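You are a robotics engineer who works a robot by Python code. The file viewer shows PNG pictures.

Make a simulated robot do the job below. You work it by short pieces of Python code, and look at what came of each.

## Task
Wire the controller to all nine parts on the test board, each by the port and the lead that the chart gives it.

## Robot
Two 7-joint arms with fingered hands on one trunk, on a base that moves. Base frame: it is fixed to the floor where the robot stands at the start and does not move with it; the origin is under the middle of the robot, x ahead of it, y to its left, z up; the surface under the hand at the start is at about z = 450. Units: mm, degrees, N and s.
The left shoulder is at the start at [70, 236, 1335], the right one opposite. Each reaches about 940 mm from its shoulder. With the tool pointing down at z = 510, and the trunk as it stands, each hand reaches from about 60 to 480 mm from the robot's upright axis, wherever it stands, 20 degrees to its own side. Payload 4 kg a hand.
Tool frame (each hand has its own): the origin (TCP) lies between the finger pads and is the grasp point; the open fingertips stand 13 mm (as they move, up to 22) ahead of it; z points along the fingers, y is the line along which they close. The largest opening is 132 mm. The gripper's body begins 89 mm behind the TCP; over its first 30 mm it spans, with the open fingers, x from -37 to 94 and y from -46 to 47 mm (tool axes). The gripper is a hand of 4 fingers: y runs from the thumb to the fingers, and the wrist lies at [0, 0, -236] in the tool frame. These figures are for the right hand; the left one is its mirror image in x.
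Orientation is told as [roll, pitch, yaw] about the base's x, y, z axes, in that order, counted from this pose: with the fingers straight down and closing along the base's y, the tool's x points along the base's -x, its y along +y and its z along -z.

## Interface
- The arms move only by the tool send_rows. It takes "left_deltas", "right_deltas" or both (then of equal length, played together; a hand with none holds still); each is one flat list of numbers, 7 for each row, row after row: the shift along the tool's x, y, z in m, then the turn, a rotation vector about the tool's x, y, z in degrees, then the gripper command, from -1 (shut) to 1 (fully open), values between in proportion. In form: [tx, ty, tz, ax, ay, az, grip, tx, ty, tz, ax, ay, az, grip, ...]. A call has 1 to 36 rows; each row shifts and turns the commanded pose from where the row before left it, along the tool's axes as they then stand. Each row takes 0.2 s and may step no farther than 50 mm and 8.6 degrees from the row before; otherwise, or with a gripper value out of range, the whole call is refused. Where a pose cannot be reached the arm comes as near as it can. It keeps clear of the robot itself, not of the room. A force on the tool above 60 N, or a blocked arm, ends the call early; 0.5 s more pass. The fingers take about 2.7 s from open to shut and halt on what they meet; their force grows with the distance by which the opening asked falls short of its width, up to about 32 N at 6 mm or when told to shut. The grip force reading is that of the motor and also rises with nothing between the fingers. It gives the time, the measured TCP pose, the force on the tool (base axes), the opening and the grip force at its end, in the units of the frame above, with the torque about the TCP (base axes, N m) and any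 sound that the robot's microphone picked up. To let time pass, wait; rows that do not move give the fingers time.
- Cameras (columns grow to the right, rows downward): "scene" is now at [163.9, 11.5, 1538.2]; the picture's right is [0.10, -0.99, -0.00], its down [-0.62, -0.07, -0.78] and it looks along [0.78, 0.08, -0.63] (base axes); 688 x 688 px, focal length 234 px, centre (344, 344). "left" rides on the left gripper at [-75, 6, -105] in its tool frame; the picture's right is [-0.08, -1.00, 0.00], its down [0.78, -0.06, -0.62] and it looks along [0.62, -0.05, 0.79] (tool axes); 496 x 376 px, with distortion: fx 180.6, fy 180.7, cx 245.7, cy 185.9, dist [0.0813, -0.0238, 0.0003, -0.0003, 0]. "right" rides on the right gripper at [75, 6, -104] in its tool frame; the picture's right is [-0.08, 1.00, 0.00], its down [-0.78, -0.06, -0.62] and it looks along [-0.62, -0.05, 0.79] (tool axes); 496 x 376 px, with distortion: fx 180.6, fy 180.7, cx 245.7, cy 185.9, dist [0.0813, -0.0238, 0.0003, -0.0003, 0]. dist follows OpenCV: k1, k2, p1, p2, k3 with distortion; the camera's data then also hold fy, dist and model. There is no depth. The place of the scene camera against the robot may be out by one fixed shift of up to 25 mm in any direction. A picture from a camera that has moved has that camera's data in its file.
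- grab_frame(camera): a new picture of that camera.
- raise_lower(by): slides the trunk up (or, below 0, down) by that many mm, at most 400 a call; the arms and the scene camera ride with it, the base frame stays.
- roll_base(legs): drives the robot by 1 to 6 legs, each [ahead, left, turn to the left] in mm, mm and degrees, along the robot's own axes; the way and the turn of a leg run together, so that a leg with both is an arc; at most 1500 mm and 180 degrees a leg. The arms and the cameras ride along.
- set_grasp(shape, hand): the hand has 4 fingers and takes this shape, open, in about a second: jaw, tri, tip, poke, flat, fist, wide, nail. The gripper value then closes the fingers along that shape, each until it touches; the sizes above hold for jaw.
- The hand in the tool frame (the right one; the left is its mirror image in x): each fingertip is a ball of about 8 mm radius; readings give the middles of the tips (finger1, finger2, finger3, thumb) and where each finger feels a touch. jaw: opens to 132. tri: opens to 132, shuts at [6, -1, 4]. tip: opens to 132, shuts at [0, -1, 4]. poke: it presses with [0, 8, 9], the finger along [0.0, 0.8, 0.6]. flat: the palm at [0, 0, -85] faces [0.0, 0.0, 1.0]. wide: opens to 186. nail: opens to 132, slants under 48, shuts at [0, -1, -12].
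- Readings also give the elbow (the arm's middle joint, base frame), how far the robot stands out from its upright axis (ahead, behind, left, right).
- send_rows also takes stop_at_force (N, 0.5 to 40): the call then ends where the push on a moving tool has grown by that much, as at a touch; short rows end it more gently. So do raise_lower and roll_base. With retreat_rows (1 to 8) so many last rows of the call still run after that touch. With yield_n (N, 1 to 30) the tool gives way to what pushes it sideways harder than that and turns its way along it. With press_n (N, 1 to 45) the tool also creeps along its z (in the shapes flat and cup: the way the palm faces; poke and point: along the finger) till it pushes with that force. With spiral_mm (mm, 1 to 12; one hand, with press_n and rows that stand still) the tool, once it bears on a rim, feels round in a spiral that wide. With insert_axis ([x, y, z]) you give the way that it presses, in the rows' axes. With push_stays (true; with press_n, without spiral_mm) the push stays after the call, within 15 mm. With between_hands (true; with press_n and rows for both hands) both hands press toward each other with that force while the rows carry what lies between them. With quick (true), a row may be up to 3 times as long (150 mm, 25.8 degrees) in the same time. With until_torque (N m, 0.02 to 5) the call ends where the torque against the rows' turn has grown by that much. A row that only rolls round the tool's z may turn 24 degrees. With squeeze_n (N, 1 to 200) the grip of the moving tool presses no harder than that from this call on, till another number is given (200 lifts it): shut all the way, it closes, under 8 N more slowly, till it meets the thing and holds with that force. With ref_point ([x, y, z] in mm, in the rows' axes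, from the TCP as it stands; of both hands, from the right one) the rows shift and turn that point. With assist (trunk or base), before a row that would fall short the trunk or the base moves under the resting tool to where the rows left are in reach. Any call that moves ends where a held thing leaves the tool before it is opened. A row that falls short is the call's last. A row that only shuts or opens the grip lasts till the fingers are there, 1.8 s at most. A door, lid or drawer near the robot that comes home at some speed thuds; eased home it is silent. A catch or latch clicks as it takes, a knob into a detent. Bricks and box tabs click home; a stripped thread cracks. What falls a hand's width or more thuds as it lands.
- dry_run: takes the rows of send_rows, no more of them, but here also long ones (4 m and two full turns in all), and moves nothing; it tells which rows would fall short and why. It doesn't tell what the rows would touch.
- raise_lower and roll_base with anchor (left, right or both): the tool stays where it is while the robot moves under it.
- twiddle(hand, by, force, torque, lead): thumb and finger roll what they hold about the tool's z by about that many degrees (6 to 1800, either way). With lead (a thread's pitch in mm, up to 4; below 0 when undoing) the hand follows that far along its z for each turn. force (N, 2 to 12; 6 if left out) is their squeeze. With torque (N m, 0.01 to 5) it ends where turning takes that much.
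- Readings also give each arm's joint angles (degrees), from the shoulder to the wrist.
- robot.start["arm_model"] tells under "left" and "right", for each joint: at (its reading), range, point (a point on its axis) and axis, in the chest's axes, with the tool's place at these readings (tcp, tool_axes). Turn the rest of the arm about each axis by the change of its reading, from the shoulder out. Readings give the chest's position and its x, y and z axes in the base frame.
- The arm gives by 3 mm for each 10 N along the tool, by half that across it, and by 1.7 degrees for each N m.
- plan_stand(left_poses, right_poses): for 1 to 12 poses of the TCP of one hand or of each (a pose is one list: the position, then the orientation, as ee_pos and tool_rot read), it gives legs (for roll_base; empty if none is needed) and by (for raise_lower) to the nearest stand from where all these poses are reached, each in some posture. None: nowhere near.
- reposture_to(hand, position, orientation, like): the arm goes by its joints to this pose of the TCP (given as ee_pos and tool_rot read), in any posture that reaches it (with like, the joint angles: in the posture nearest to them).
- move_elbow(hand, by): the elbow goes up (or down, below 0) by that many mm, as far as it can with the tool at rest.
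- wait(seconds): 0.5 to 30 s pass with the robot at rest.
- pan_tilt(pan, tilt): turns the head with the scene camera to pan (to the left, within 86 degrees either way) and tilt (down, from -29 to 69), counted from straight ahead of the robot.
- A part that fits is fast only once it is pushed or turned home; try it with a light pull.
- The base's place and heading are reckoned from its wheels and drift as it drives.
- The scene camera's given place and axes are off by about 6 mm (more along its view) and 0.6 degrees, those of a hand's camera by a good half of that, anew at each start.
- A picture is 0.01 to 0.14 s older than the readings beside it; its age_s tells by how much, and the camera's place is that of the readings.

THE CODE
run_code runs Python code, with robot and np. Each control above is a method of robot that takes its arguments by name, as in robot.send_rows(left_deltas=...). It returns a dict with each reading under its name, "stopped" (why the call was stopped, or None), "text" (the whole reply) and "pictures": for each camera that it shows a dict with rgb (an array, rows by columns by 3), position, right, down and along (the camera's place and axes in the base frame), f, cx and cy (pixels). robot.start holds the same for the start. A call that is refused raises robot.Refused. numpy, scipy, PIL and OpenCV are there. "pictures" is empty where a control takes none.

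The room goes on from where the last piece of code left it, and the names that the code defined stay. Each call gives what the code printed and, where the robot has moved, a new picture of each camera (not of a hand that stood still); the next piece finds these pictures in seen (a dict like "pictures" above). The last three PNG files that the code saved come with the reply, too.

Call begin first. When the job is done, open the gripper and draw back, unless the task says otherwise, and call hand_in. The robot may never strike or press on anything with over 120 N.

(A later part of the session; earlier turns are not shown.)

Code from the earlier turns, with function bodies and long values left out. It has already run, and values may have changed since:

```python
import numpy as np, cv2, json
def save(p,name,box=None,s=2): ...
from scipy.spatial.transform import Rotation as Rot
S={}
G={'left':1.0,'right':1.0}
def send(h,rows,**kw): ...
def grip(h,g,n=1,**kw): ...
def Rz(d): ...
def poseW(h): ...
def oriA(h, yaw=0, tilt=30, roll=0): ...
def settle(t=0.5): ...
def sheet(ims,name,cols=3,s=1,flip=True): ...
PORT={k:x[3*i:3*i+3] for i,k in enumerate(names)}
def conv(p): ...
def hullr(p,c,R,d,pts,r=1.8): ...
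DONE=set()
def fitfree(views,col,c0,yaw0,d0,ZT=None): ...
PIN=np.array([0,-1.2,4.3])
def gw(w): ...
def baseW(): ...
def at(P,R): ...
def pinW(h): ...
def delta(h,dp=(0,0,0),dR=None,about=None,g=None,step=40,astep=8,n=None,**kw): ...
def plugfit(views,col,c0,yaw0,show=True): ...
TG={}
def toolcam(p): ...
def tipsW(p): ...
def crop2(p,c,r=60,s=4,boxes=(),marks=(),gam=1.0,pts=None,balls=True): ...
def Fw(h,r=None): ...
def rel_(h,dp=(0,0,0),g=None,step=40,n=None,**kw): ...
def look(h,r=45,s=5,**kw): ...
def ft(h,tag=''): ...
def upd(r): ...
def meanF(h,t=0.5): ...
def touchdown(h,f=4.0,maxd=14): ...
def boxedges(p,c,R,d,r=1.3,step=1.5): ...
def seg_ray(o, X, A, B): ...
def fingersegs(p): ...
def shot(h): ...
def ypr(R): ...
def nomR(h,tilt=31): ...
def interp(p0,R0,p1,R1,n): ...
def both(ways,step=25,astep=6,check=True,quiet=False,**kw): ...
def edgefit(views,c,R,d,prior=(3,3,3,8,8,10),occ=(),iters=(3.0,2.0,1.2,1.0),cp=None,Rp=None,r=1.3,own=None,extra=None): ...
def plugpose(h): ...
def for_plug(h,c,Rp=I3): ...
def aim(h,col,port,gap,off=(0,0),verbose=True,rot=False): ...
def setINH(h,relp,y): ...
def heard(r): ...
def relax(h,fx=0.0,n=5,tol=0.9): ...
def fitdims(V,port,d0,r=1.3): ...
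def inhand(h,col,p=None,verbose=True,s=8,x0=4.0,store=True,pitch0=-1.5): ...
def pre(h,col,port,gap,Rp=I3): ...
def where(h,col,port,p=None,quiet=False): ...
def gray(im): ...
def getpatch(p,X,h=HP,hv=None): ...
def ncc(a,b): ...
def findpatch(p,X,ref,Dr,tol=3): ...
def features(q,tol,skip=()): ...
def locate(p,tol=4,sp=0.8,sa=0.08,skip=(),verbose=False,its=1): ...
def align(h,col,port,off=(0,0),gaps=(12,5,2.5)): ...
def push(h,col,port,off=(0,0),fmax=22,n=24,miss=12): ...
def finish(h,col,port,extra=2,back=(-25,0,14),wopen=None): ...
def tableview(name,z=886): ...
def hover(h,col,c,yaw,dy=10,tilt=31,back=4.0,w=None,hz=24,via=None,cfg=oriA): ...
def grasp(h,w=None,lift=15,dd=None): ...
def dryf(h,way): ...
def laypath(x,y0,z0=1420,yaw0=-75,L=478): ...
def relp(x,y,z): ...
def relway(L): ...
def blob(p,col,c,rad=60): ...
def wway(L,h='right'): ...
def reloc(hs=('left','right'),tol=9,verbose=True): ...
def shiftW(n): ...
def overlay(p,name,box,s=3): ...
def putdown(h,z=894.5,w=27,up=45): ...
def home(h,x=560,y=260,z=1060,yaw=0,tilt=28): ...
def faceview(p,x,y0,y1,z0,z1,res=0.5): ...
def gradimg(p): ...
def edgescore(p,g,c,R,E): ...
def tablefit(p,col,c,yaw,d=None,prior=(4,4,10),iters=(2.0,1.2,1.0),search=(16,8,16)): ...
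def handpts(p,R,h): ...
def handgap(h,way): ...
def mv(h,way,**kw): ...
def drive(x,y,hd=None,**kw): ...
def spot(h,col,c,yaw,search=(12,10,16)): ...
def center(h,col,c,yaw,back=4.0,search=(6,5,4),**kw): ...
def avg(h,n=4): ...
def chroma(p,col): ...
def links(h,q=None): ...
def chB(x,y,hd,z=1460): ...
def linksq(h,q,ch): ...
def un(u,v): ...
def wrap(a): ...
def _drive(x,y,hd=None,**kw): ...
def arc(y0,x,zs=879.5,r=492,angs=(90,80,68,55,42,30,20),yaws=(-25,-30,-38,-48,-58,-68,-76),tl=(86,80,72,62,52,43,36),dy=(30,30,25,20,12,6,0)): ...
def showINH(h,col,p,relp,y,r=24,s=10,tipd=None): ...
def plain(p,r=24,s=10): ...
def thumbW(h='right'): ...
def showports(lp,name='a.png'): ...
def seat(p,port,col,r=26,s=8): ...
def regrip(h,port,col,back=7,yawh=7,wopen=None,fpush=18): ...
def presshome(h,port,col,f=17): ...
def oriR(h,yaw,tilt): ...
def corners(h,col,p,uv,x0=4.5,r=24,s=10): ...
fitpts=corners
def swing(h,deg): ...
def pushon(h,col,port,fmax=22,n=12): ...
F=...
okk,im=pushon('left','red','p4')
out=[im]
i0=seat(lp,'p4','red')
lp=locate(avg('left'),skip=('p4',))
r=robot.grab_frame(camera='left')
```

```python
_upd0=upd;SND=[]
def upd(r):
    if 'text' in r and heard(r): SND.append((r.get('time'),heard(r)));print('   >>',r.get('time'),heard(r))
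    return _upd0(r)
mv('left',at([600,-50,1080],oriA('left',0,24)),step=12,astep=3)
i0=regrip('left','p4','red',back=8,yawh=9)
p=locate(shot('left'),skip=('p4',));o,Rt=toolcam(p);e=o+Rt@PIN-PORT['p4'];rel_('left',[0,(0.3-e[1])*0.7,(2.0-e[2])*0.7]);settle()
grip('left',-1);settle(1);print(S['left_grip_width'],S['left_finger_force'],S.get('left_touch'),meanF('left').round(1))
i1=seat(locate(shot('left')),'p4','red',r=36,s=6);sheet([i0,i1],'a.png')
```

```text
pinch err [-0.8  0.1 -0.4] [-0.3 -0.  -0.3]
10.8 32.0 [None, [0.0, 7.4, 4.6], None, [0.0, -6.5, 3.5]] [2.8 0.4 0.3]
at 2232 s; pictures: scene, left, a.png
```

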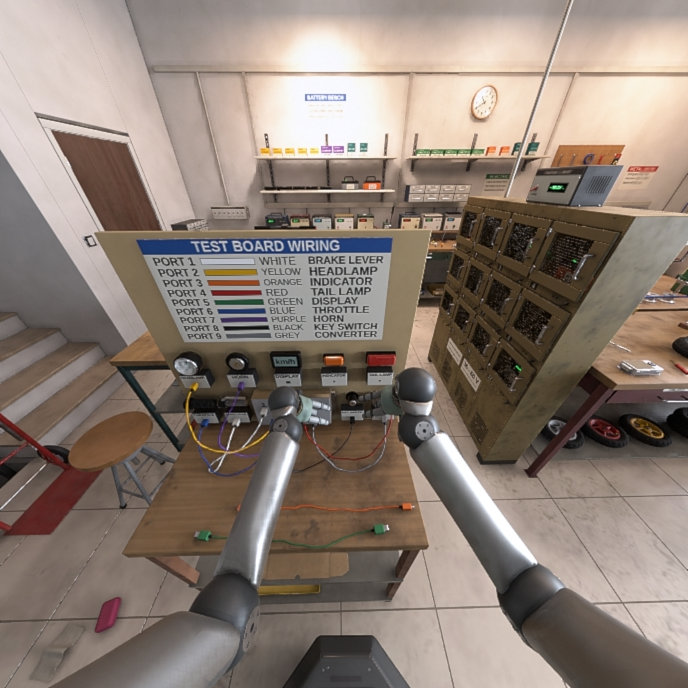

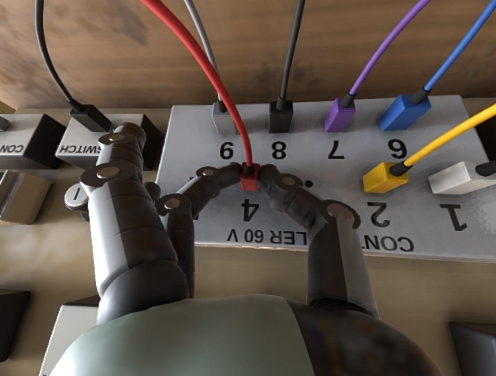

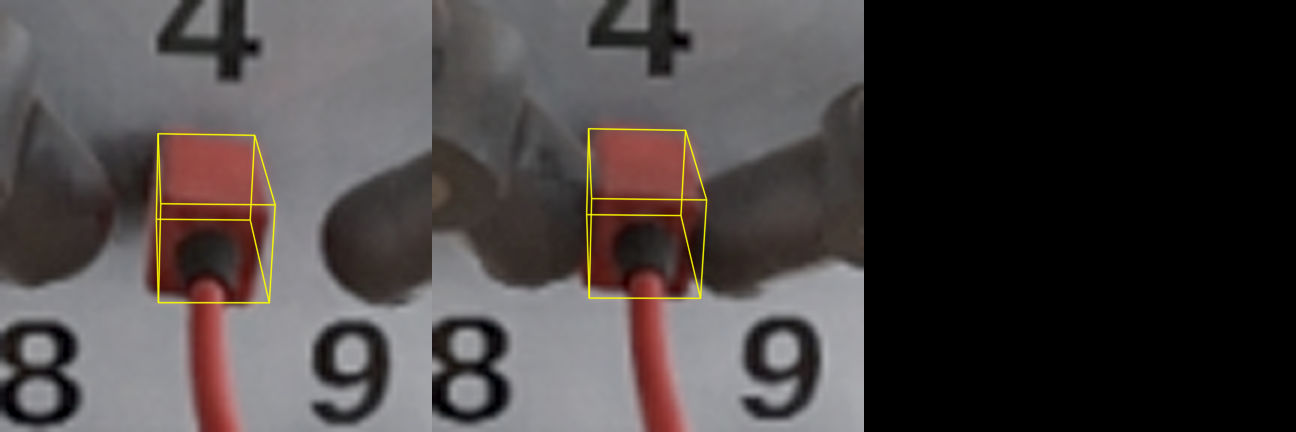

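```python
h='left';port='p4';ims=[]
for i in range(14):
    F=meanF(h);r=rel_(h,[1.5,np.clip(F[1]*0.08,-.3,.3),np.clip(F[2]*0.08,-.3,.3)]);F=meanF(h)
    p=locate(shot(h),skip=(port,));o,Rt=toolcam(p);t=S.get(h+'_touch') or [0]*4
    print(' ',(o+Rt@PIN-PORT[port]).round(1),F.round(1),S[h+'_grip_width'],'idle' if t[0] or t[2] else '')
    if i%3==2: ims.append(seat(p,port,'red',r=26,s=7))
    if F[0]<-19: break
ims.append(seat(p,port,'red',r=26,s=7));sheet(ims,'a.png',cols=4);print(SND)
```

```text
[-21.    0.8   1.5] [-2.3  0.6  0.1] 10.8 
  [-20.9   0.9   1.4] [-5.2  1.3 -0.1] 10.7 
  [-20.6   0.9   1.9] [-8.   1.1  0. ] 10.7 
  [-20.3   0.4   1.9] [-10.4   2.6  -0.1] 10.8 
  [-19.9   0.5   1.6] [-15.4   1.2   0.1] 10.8 
  [-19.9   0.5   1.7] [-16.    1.6  -0. ] 10.8 
  [-19.4   1.    1.3] [-19.7   1.4   0.4] 11.8 
[]
at 2243 s; pictures: scene, a.png
```

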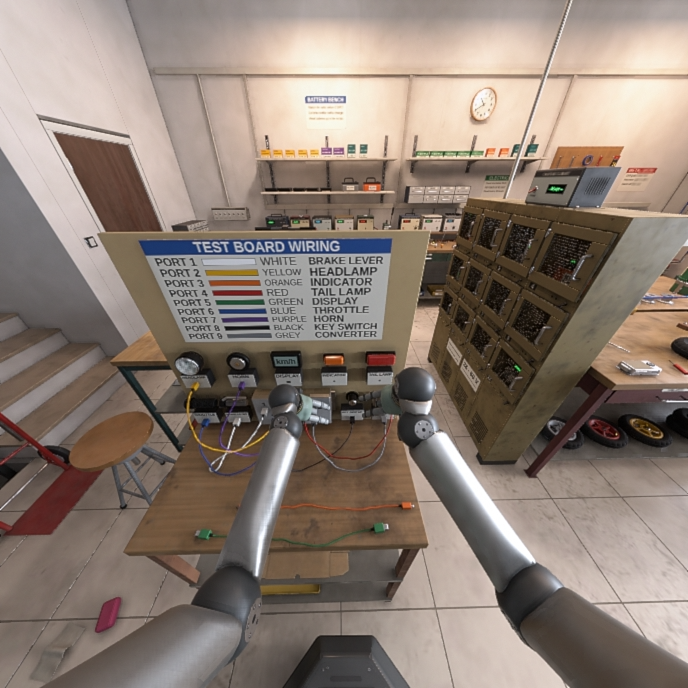

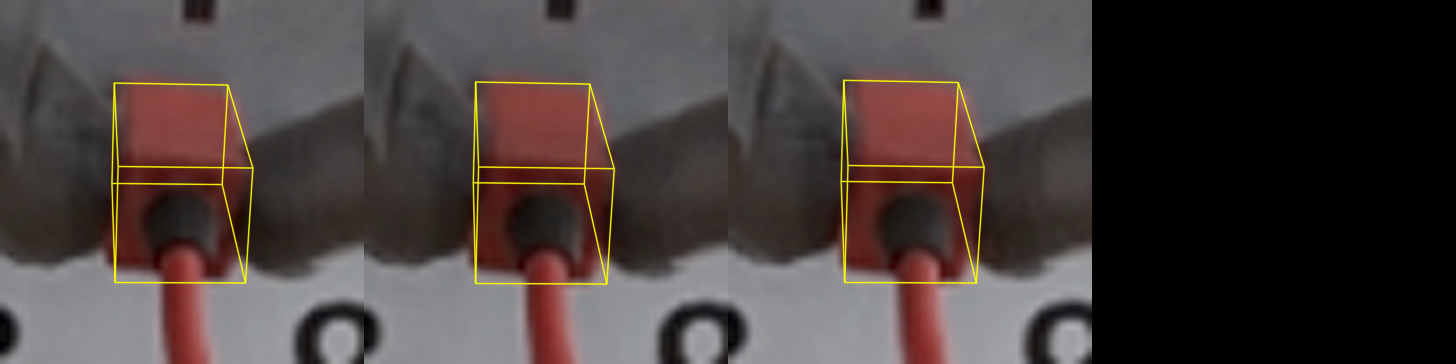

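```python
relax(h,tol=1.5);p=locate(shot(h),skip=(port,));o,Rt=toolcam(p);print('free',(o+Rt@PIN-PORT[port]).round(1))
ims=[seat(p,port,'red',r=26,s=7)]
for i in range(7):
    F=meanF(h);r=rel_(h,[-1.2,np.clip(F[1]*0.08,-.3,.3),np.clip(F[2]*0.08,-.3,.3)]);F=meanF(h)
    p=locate(shot(h),skip=(port,));o,Rt=toolcam(p)
    print(' ',(o+Rt@PIN-PORT[port]).round(1),F.round(1),S[h+'_grip_width'])
    if F[0]>6 or (o+Rt@PIN-PORT[port])[0]<-23.5: break
ims.append(seat(p,port,'red',r=26,s=7));sheet(ims,'a.png');print(SND)
```

```text
free [-20.6   1.    2.2]
  [-20.8   1.    2.4] [3.3 0.1 0. ] 11.1
  [-21.1   1.    2.6] [ 5.2 -0.1 -0.2] 11.1
  [-21.4   0.8   2.7] [ 8.2  1.1 -0. ] 11.3
[]
at 2253 s; pictures: scene, a.png
```

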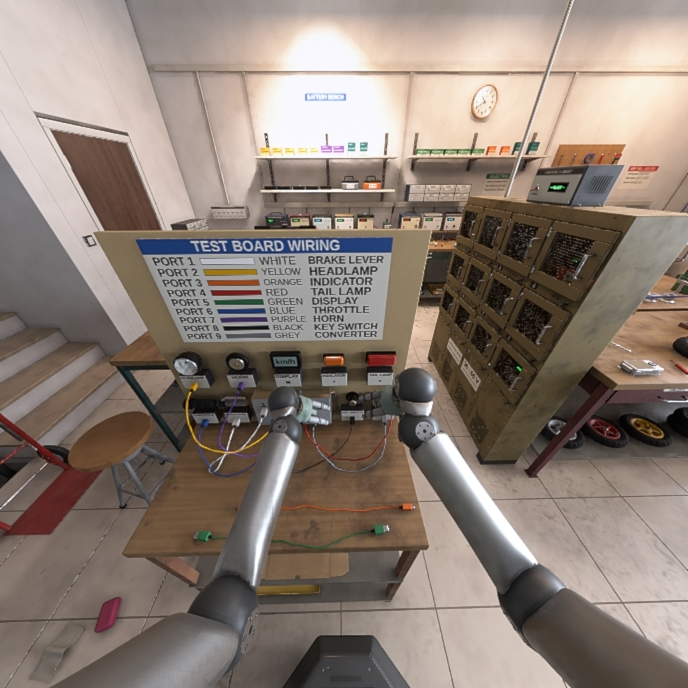

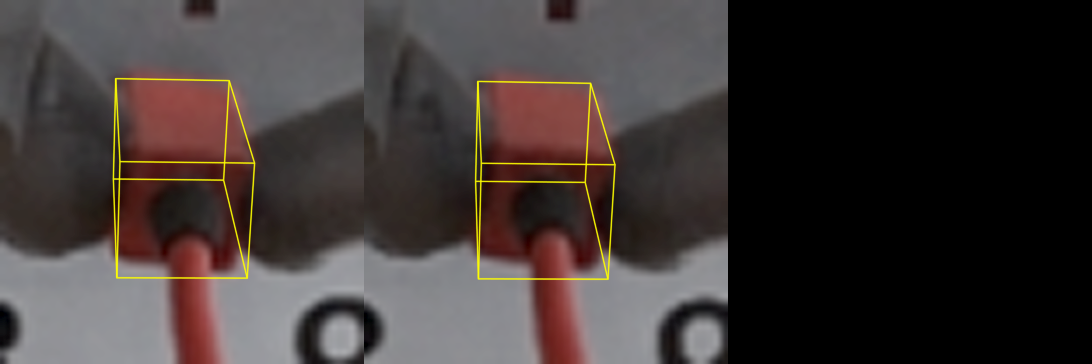

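```python
relax(h,tol=1.5);rel_(h,[0,-0.5,-0.8])
for i in range(8):
    rel_(h,[1.5,0,0]);F=meanF(h)
    if F[0]<-12: break
print(F.round(1));relax(h,tol=1.5)
grip(h,gw(23));rel_(h,[-25,0,14],step=6);settle();DONE.add('p4')
i0=seat(locate(avg(h)),'p4','red',r=30,s=7)
rel_('left',[-45,0,45],step=10)
mv('left',[at([530,-40,1100],oriA('left',0,30)),at([470,40,1110],oriA('left',0,28))])
mv('right',pre('right','red','tail',45,Rz(1)),step=10);settle()
pr=avg('right');i1=showINH('right','red',pr,[4.38,1.81,-4.12],[-3.66,-1.17,-0.42])
mv('right',pre('right','red','tail',22,Rz(1.5)),step=10);settle()
im=align('right','red','tail');sheet([i0,i1,im],'a.png');print(Fw('right').round(1),S['right_touch'])
```

```text
[-15.    0.6  -0.2]
aligned n 4 [-3.16  0.04 -0.21] [ 1.5 -0.2  0.1]
[-0.5 -0.4 -0.4] [None, [-0.6, 7.0, 5.1], None, [-0.2, -6.7, 4.6]]
at 2285 s; pictures: scene, right, left, a.png
```

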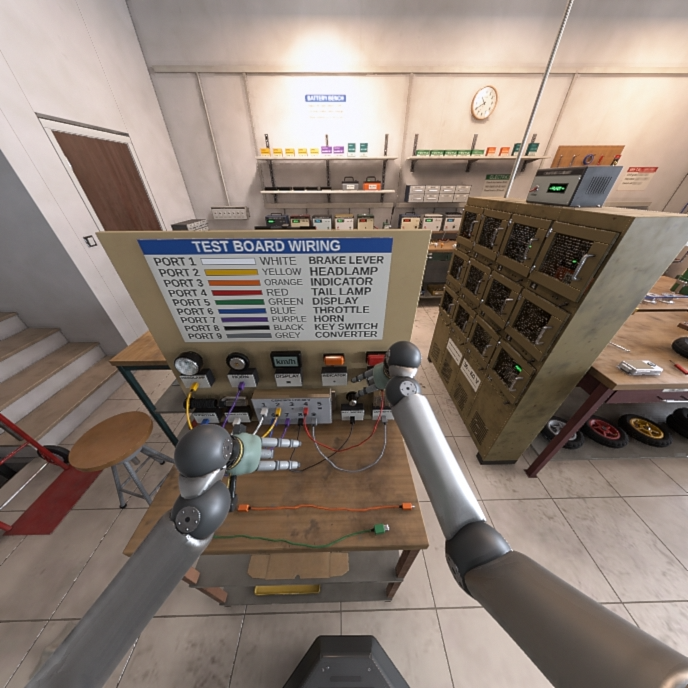

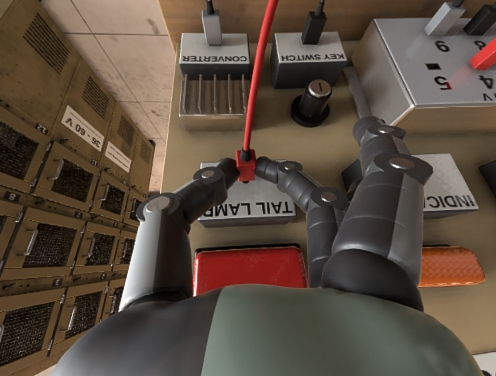

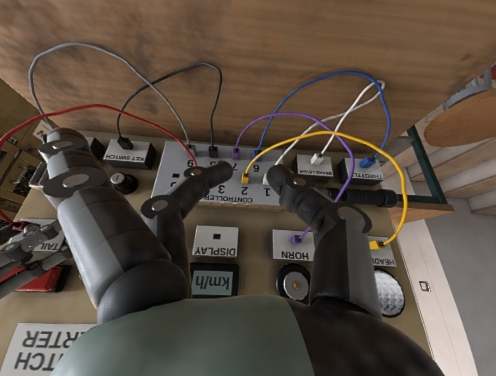

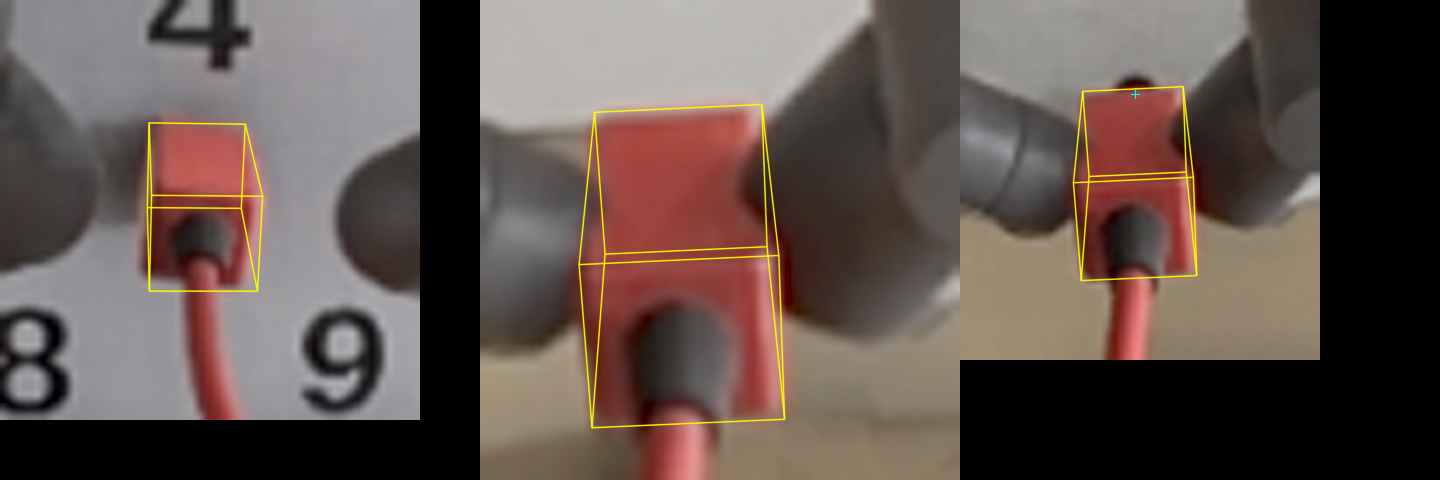

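```python
okk,ims=push('right','red','tail',miss=9)
out=[ims[0],ims[len(ims)//2],ims[-1]]
if okk: out.append(finish('right','red','tail',extra=4))
sheet(out,'a.png',cols=4)
```

```text
4 [-1.9 -0.2 -0.1] F [ 0.2 -0.2 -0.4] 14  
  4 [ 0.4 -0.2 -0.6] F [-1.4 -0.4 -0.3] 14  
  3 [ 1.4  0.2 -0.5] F [-2.2 -0.8  0. ] 25  
  3 [ 2.1 -0.3 -0.3] F [-2.5  0.2 -0.1] 32  
  3 [ 3.2 -0.4 -0.2] F [-3.9  0.4 -0.1] 32  
  3 [ 3.9 -0.8 -0.2] F [-5.6  1.   0. ] 32  
  3 [ 4.8 -0.6  0. ] F [-7.3  0.6  0.1] 32  
  3 [ 5.1 -0.6  0.2] F [-8.1  0.3  0.1] 32  
  3 [ 6.1 -0.6  0.4] F [-10.7   0.1   0.4] 32  
   >> 2296.2 ['heard: snap']
  3 [ 9.3 -0.4  0.4] F [-8.5  0.4 -0.7] 32  ['heard: snap']
  3 [10.1 -0.2  0.3] F [-9.9  0.5 -0.5] 32  
depth pushed 11.0 (-16.1 N), free 9.7, pulled 9.2 (3.4 N)
released tail [ 0.1 -0.1 -0.2]
at 2311 s; pictures: scene, right, a.png
```

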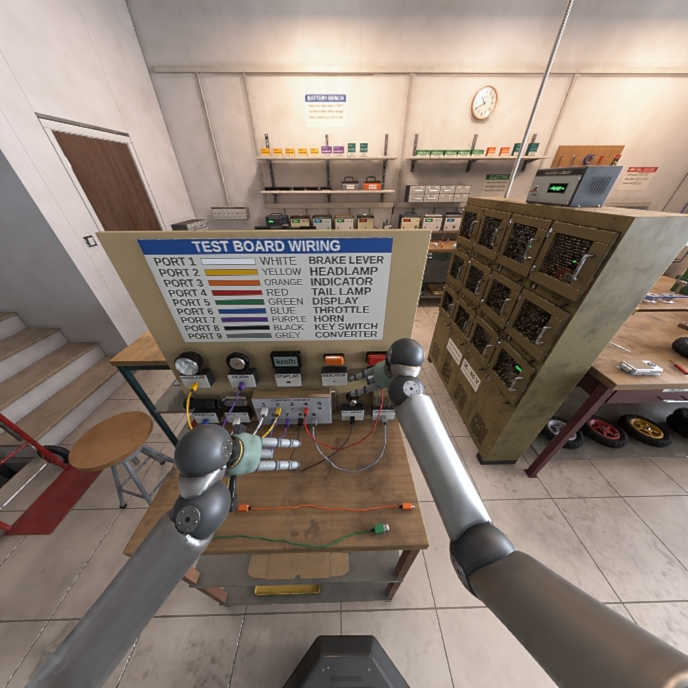

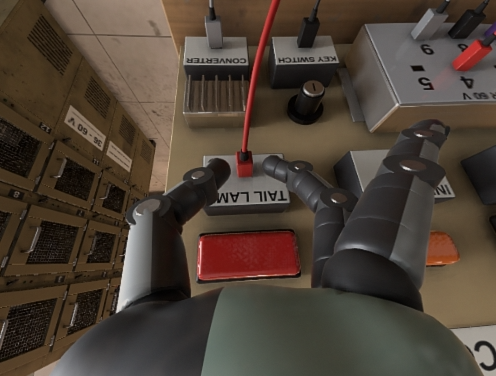

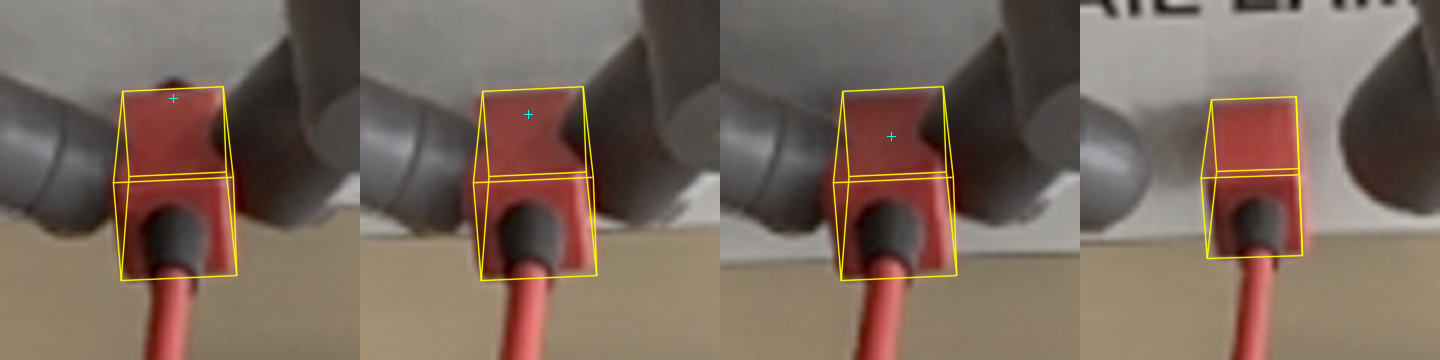

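```python
r=rel_('right',[-50,0,35],step=10);print(Fw('right').round(1))
mv('right',at([600,-305,1190],oriA('right',0,40)))
drive(-150,-170,0)
mv('right',at([438,-365,1050],oriA('right',0,30)));drive(-105,-126,0)
mv('right',at([438,-365,990],oriA('right',0,25)));mv('left',at([441,113,990],oriA('left',0,25)));settle();reloc()
cT,yT,i1=spot('left','orange',[441,113],90)
cH,yH,i2=spot('right','orange',[438,-365],-90)
sheet([i1,i2],'a.png')
```

```text
[0.1 1.3 0.1]
base (array([-151.06, -171.17]), np.float64(-1.0458454063139868)) 
base (array([-100.34, -126.81]), np.float64(-1.1458454063139811)) 
reloc 10 [-1.7  -0.05 -0.04] maxres 0.7 base (array([ -98.81, -127.67]), np.float64(-1.2012920127943687))
spot orange [441.6 116.2 886.1] 89.4
spot orange [ 435.4 -358.8  886.1] -91.1
at 2323 s; pictures: scene, right, left, a.png
```

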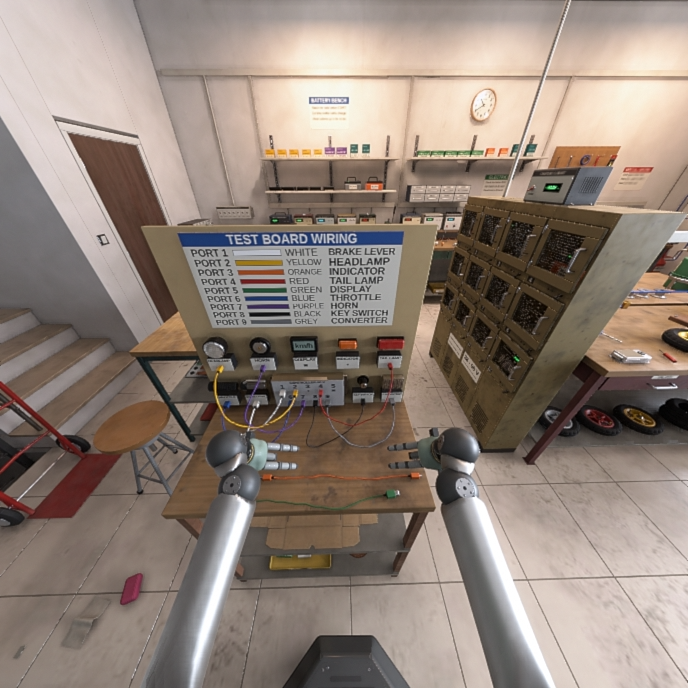

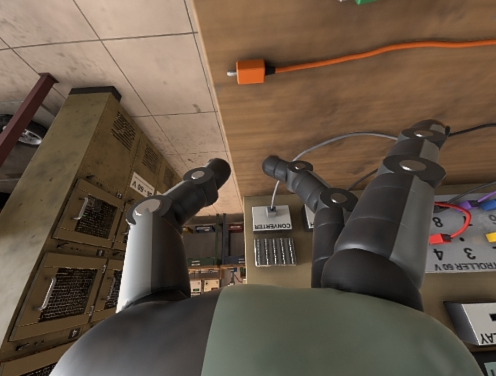

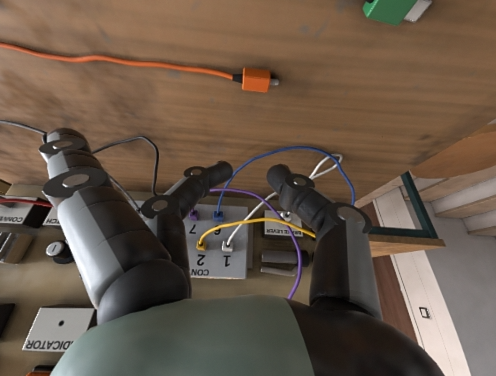

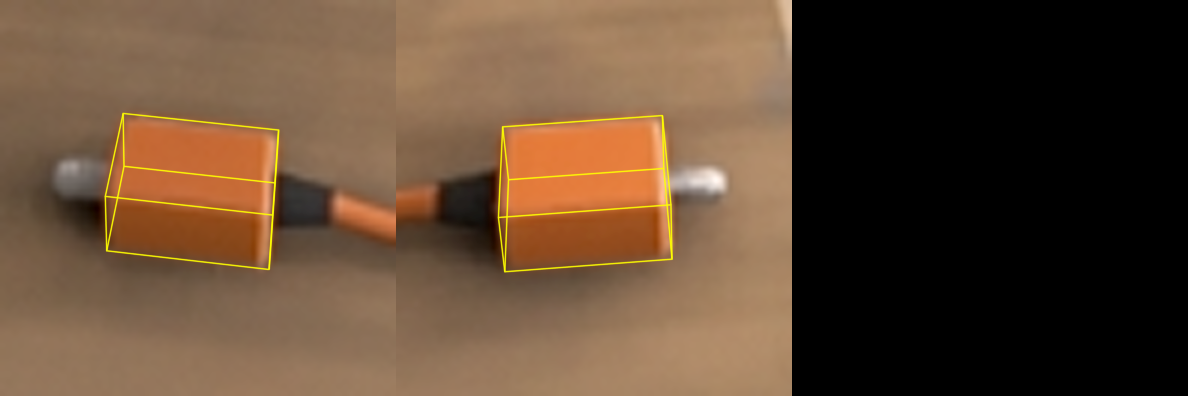

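```python
i1=hover('left','orange',cT,yT,dy=13,back=6.5,tilt=31,cfg=oriR,via=[at([441,113,960],oriA('left',40,30))])
i2=hover('right','orange',cH,yH,dy=11,back=5.5,tilt=31,cfg=oriR,via=[at([436,-356,960],oriA('right',-40,30))])
assert np.linalg.norm(TG['left']['dd'])<7 and np.linalg.norm(TG['right']['dd'])<7
i1=center('left','orange',TG['left']['c'],TG['left']['yaw'],6.5)
a=grasp('left',lift=12)
i2=center('right','orange',TG['right']['c'],TG['right']['yaw'],5.5)
b=grasp('right',lift=12)
sheet([i1]+a+[i2]+b,'a.png')
```

```text
left orange plug [440.1 116.6 886.1] 89.3 corr [-1.7  0.7  0. ] pin z 916.0
right orange plug [ 436.5 -360.8  886.1] -92.7 corr [ 0.9 -4.9  0. ] pin z 913.3
left orange plug [440.1 116.7 886.1] 89.3 corr [-1.6  0.4  0. ] pin z 915.9
left down: F [0.8 0.7 3.9] pin [442.  111.7 890.9] [440.7 111.7 891.4] touch [None, [-5.1, 20.6, 13.6], None, None]
held w 10.3 gf 13.9 [False, True, False, True]
right orange plug [ 437.  -358.6  886.1] -87.9 corr [ 1.  -2.5  0. ] pin z 913.4
right down: F [0.5 0.2 3.4] pin [ 436.1 -354.7  892.5] [ 436.3 -353.3  889.5] touch [None, [5.4, 18.9, 14.4], None, None]
held w 10.5 gf 14.1 [False, True, False, True]
at 2350 s; pictures: scene, right, left, a.png
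```

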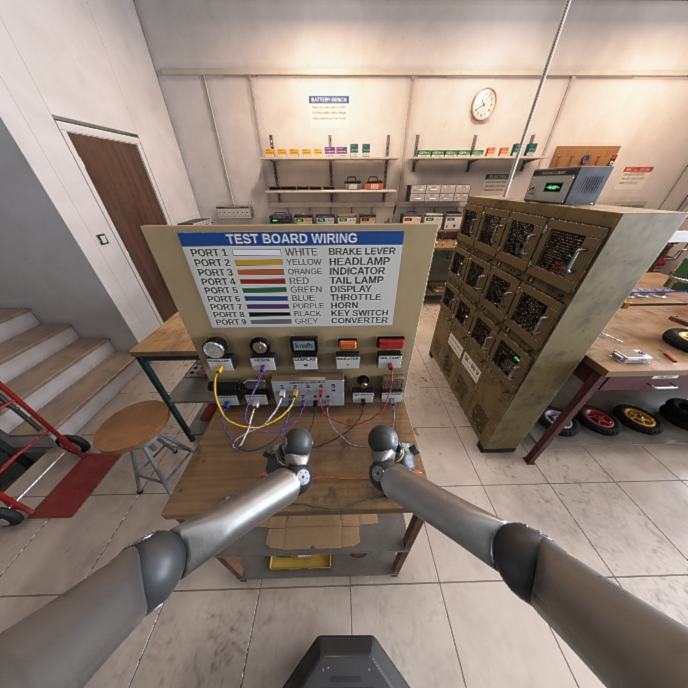

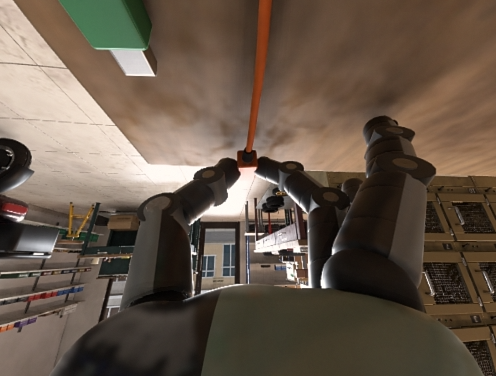

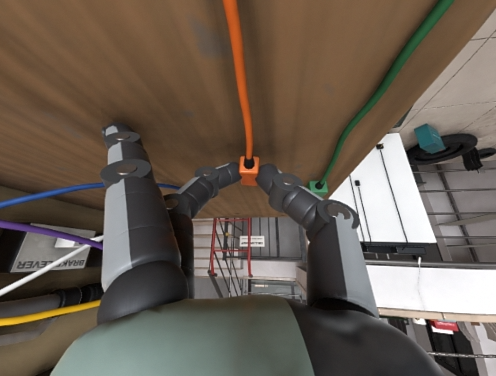

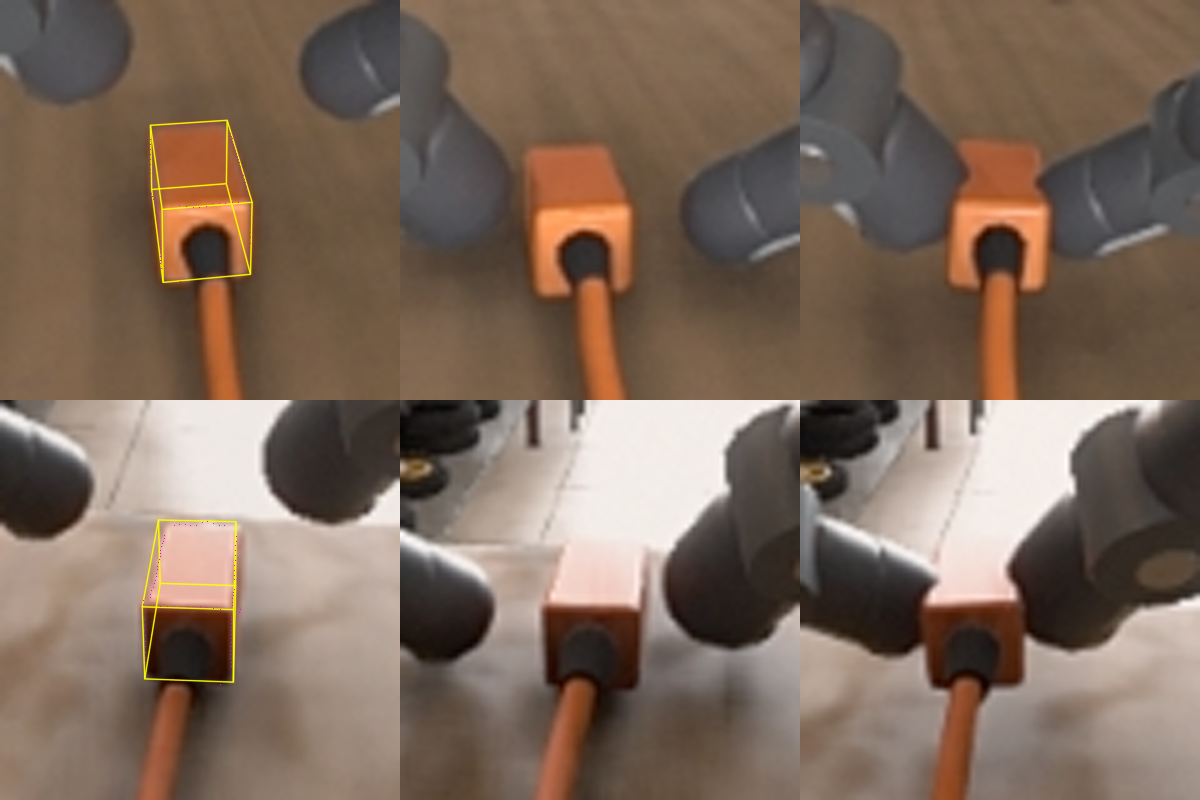

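```python
RL=poseW('left')[1];RR=poseW('right')[1]
both({'left':[at([438,104,965],RL),at([432,75,1045],oriA('left',50,31)),at([435,0,1090],oriA('left',0,31))],
      'right':[at([434,-345,965],RR),at([430,-335,1045],oriA('right',-50,31)),at([425,-295,1110],oriA('right',0,33))]})
drive(-15,-126,0);settle();reloc()
print(pinW('left'),pinW('right'))
setINH('left',[5.5,0,-4.9],[5,0,0]);setINH('right',[4.5,1.3,-4.5],[-4,0,0])
p,R=pre('left','orange','p3',55,Rz(-1))
both({'left':[(p+[-45,0,45],R),(p,R)],'right':[at([520,-285,1125],oriA('right',0,33)),at([530,-275,1135],oriA('right',0,33))]},step=12);settle()
pl=avg('left');pr=avg('right')
o1,i1=inhand('left','orange',p=pl,x0=5.5,pitch0=0);o2,i2=inhand('right','orange',p=pr,x0=4.5,pitch0=-1);sheet([i1,plain(pl),i2,plain(pr)],'a.png',cols=2)
```

```text
left pin [ 435.5    1.  1092.1] F [-0.5 -0.4  0.1] w 9.9 14.1 q [ 20.  26. -49. 123.  49. -99. -85.]
right pin [ 426.1 -294.5 1110.2] F [ 0.2 -0.7 -0.6] w 10.4 14.6 q [ 15.  26. -42. 127.  48. -99. -90.]
base (array([ -14.38, -124.12]), np.float64(-0.9012920127943858)) 
reloc 27 [0.75 0.15 0.07] maxres 1.6 base (array([ -15.64, -123.3 ]), np.float64(-0.973969814451209))
[ 521.33    1.98 1091.61] [ 510.63 -292.68 1109.5 ]
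left pin [ 616.3    2.  1015.7] F [-0.2  0.6 -0.7] w 9.8 14.5 q [  12.   -5.  -16.   98.   38.  -78. -118.]
right pin [ 529.  -275.  1136.9] F [-0.9  1.  -0.1] w 10.4 15.2 q [  22.   24.  -44.  125.   45. -103.  -88.]
left in hand [ 5.  -0.1 -5.   8.4  0.   1.7]
right in hand [ 4.6  2.3 -4.4 -6.1 -2.2 -4.6]
at 2361 s; pictures: scene, right, left, a.png
```

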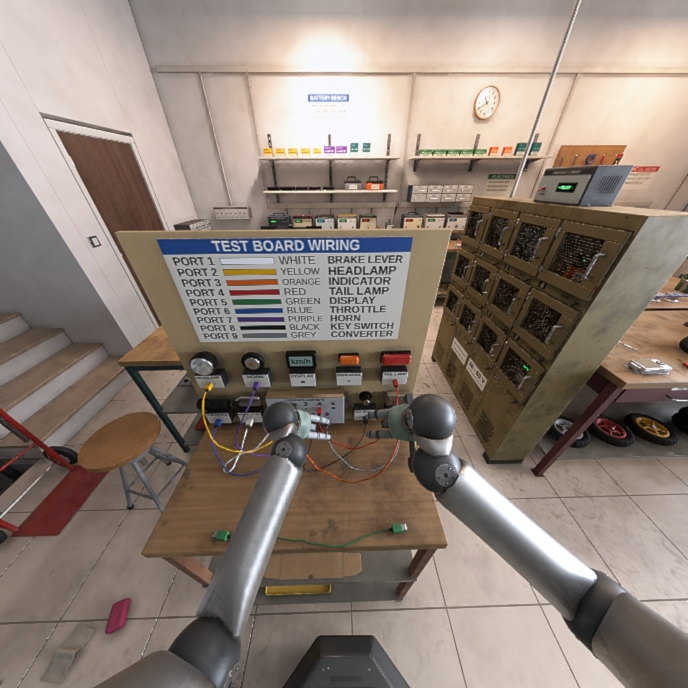

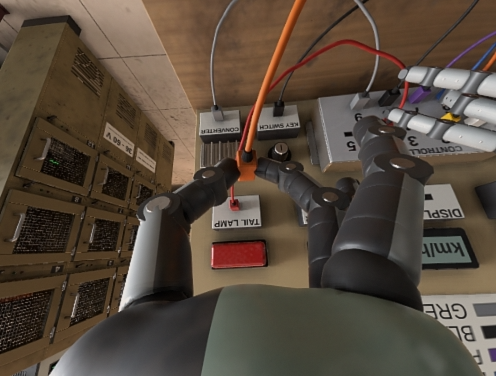

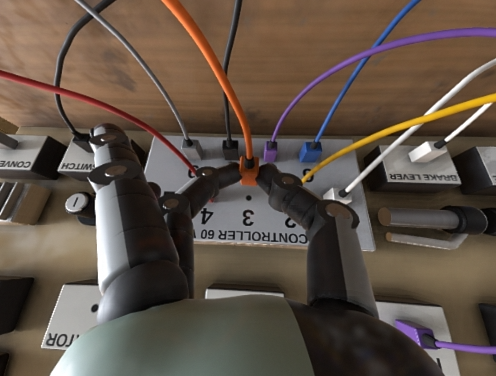

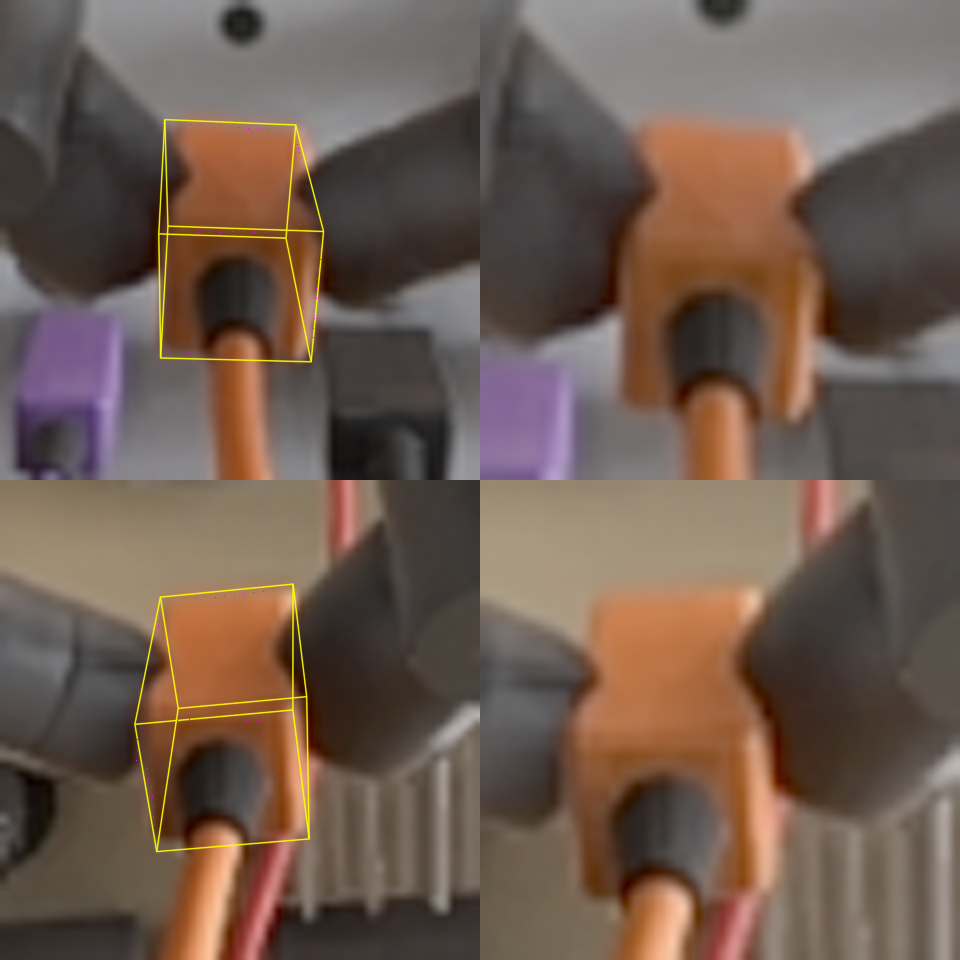

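```python
a=fitpts('left','orange',pl,[(160,122),(328,129),(140,253),(343,260),(142,408),(333,424)],x0=5.5)
b=fitpts('right','orange',pr,[(112,117),(282,105),(90,257),(295,247),(104,418),(296,410)])
print(type(a),type(b))
sheet([a,b],'a.png',cols=2)
print(baseW(),pinW('left'),pinW('right'))
```

```text
left [ 4.76 -0.86 -4.9   4.54 -0.16  0.14] res 0.51
right [ 4.08  2.09 -3.72 -4.46  0.15 -0.54] res 0.35
<class 'numpy.ndarray'> <class 'numpy.ndarray'>
(array([ -15.64, -123.3 ]), np.float64(-0.973969814451209)) [ 616.15    2.04 1015.61] [ 528.95 -275.02 1136.8 ]
at 2361 s; pictures: a.png
```

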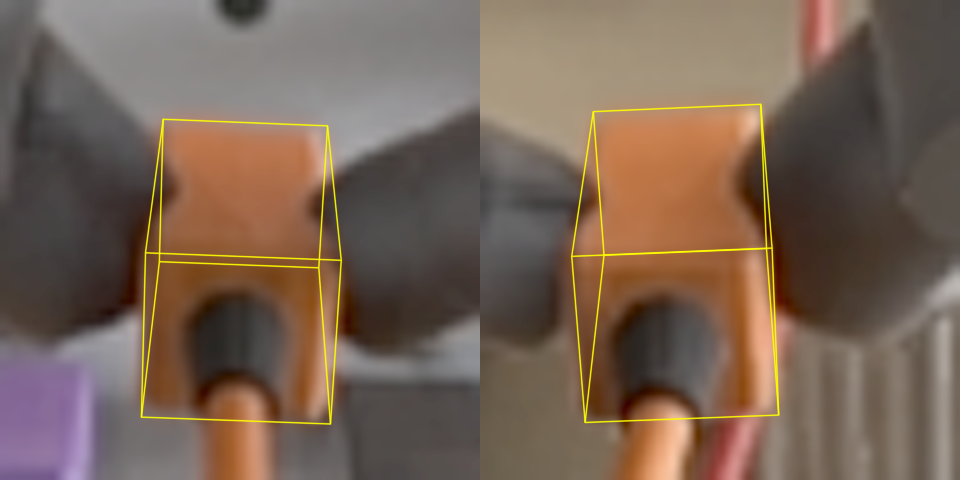

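```python
import inspect
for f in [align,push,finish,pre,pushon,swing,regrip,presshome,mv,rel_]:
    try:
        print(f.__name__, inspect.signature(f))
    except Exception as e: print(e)
mv('left',pre('left','orange','p3',22,Rz(-2)))
r_=align('left','orange','p3')
print(type(r_))
```

```text
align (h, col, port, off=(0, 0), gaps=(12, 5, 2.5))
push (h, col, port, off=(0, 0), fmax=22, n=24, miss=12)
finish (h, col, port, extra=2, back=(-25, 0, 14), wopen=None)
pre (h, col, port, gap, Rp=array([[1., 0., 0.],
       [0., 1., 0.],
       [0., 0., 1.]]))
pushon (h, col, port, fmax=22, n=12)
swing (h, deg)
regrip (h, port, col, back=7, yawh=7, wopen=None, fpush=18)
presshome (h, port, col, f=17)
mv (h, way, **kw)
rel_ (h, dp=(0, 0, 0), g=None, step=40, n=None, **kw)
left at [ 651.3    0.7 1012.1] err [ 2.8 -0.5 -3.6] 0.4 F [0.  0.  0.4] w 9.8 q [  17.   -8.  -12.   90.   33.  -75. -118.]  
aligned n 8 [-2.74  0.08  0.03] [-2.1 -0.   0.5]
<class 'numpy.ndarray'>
at 2367 s; pictures: scene, left
```

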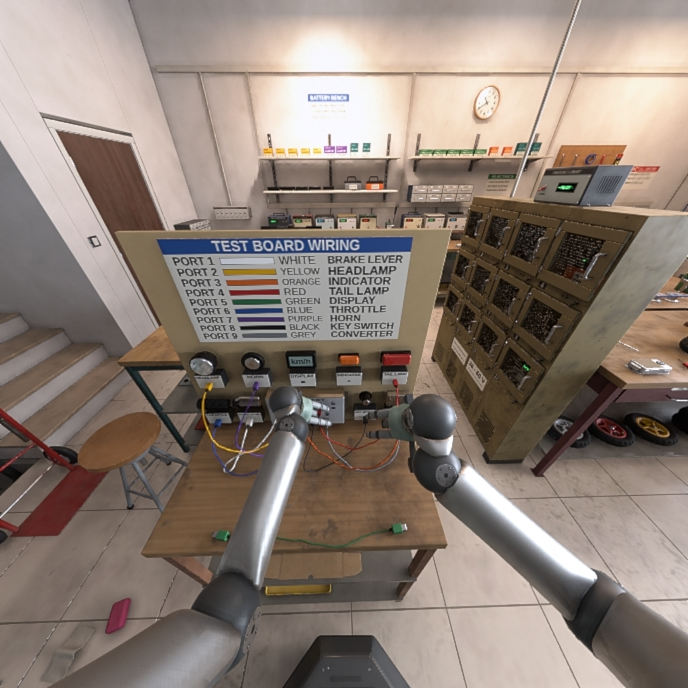

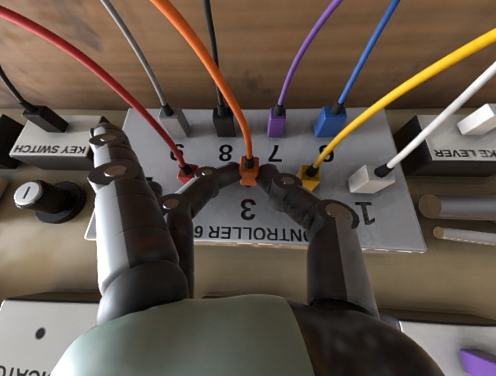

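```python
okk,ims=push('left','orange','p3',miss=9)
print(okk)
sheet([r_]+list(ims),'a.png',cols=3)
```

```text
9 [-1.6 -0.8 -0.1] F [ 0.2 -0.  -0.2] 15  
  8 [ 0.4 -0.6  0. ] F [-1.1 -0.4  0.3] 14  
  9 [ 2.  -0.3 -0.8] F [-2.3 -0.3  0.4] 32  
  8 [ 2.9 -0.5 -0.8] F [-4.1  0.4 -0. ] 32  
  8 [ 3.3 -0.3 -0.8] F [-4.4 -0.4  0.2] 33  
  8 [ 4.2 -0.1 -0.9] F [-6.3 -0.6  0.9] 31  
  8 [ 5.1 -0.4 -0.8] F [-8.3  0.2  0.9] 32  
  7 [ 5.6 -0.7  0.3] F [-9.6  0.7  0.6] 32  
  7 [ 6.6 -0.5 -0.3] F [-12.2   0.7   1.4] 32  
   >> 2377.7 ['heard: snap']
  6 [ 9.  -0.7  0.3] F [-9.9  1.3 -0.1] 32 idle ['heard: snap']
  6 [ 9.5 -0.7 -0.1] F [-10.4   1.8   0.6] 32 idle 
True
at 2379 s; pictures: scene, left, a.png
```

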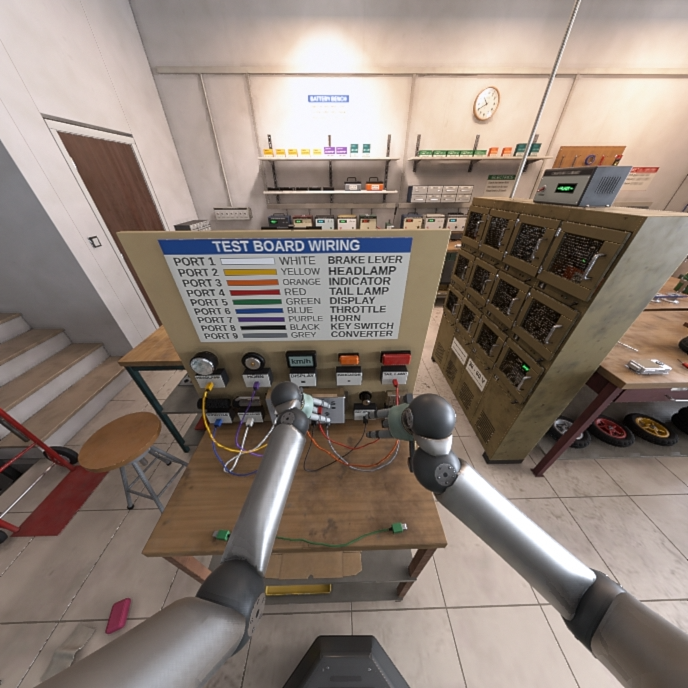

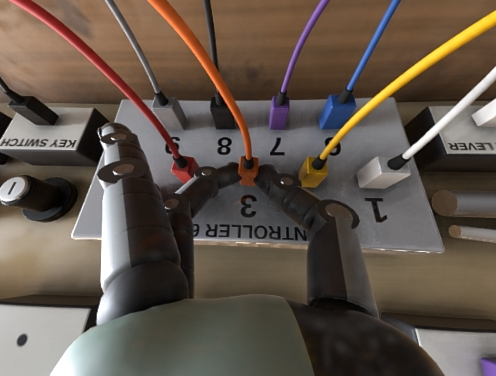

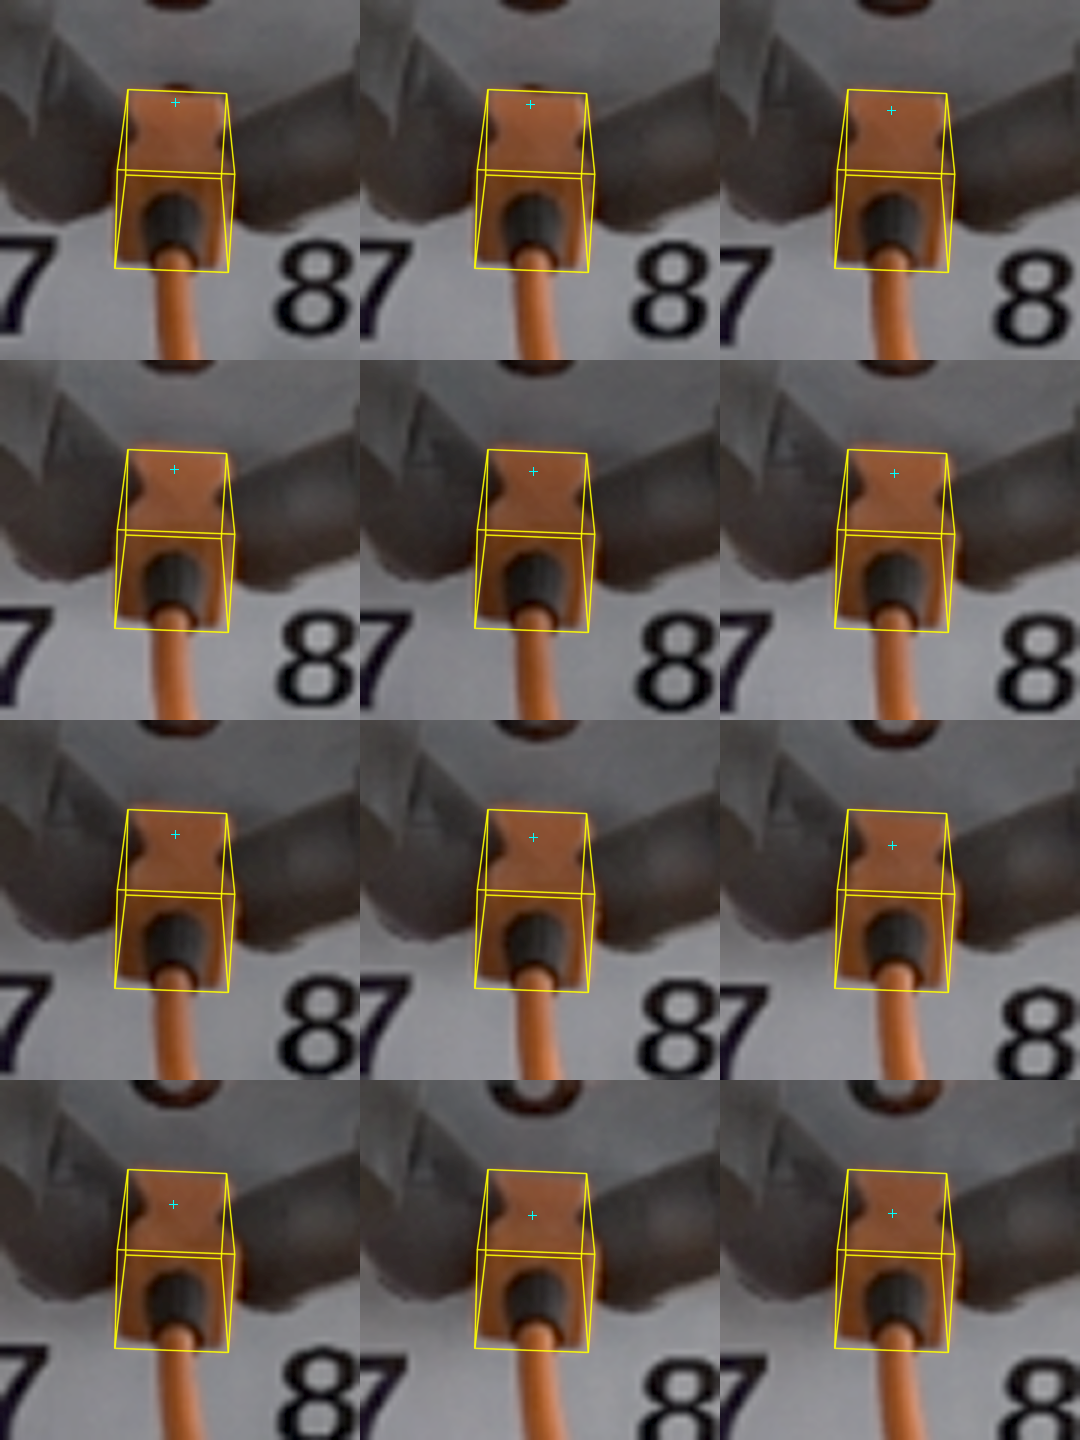

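```python
o=finish('left','orange','p3',extra=4)
print(type(o))
if isinstance(o,np.ndarray): save(o,'a.png')
print(pinW('left'))
```

```text
depth pushed 10.6 (-18.4 N), free 9.7, pulled 9.5 (2.9 N)
released p3 [1.1 0.2 0.4] 
<class 'numpy.ndarray'>
[ 659.41    0.65 1026.52]
at 2394 s; pictures: scene, left, a.png
```

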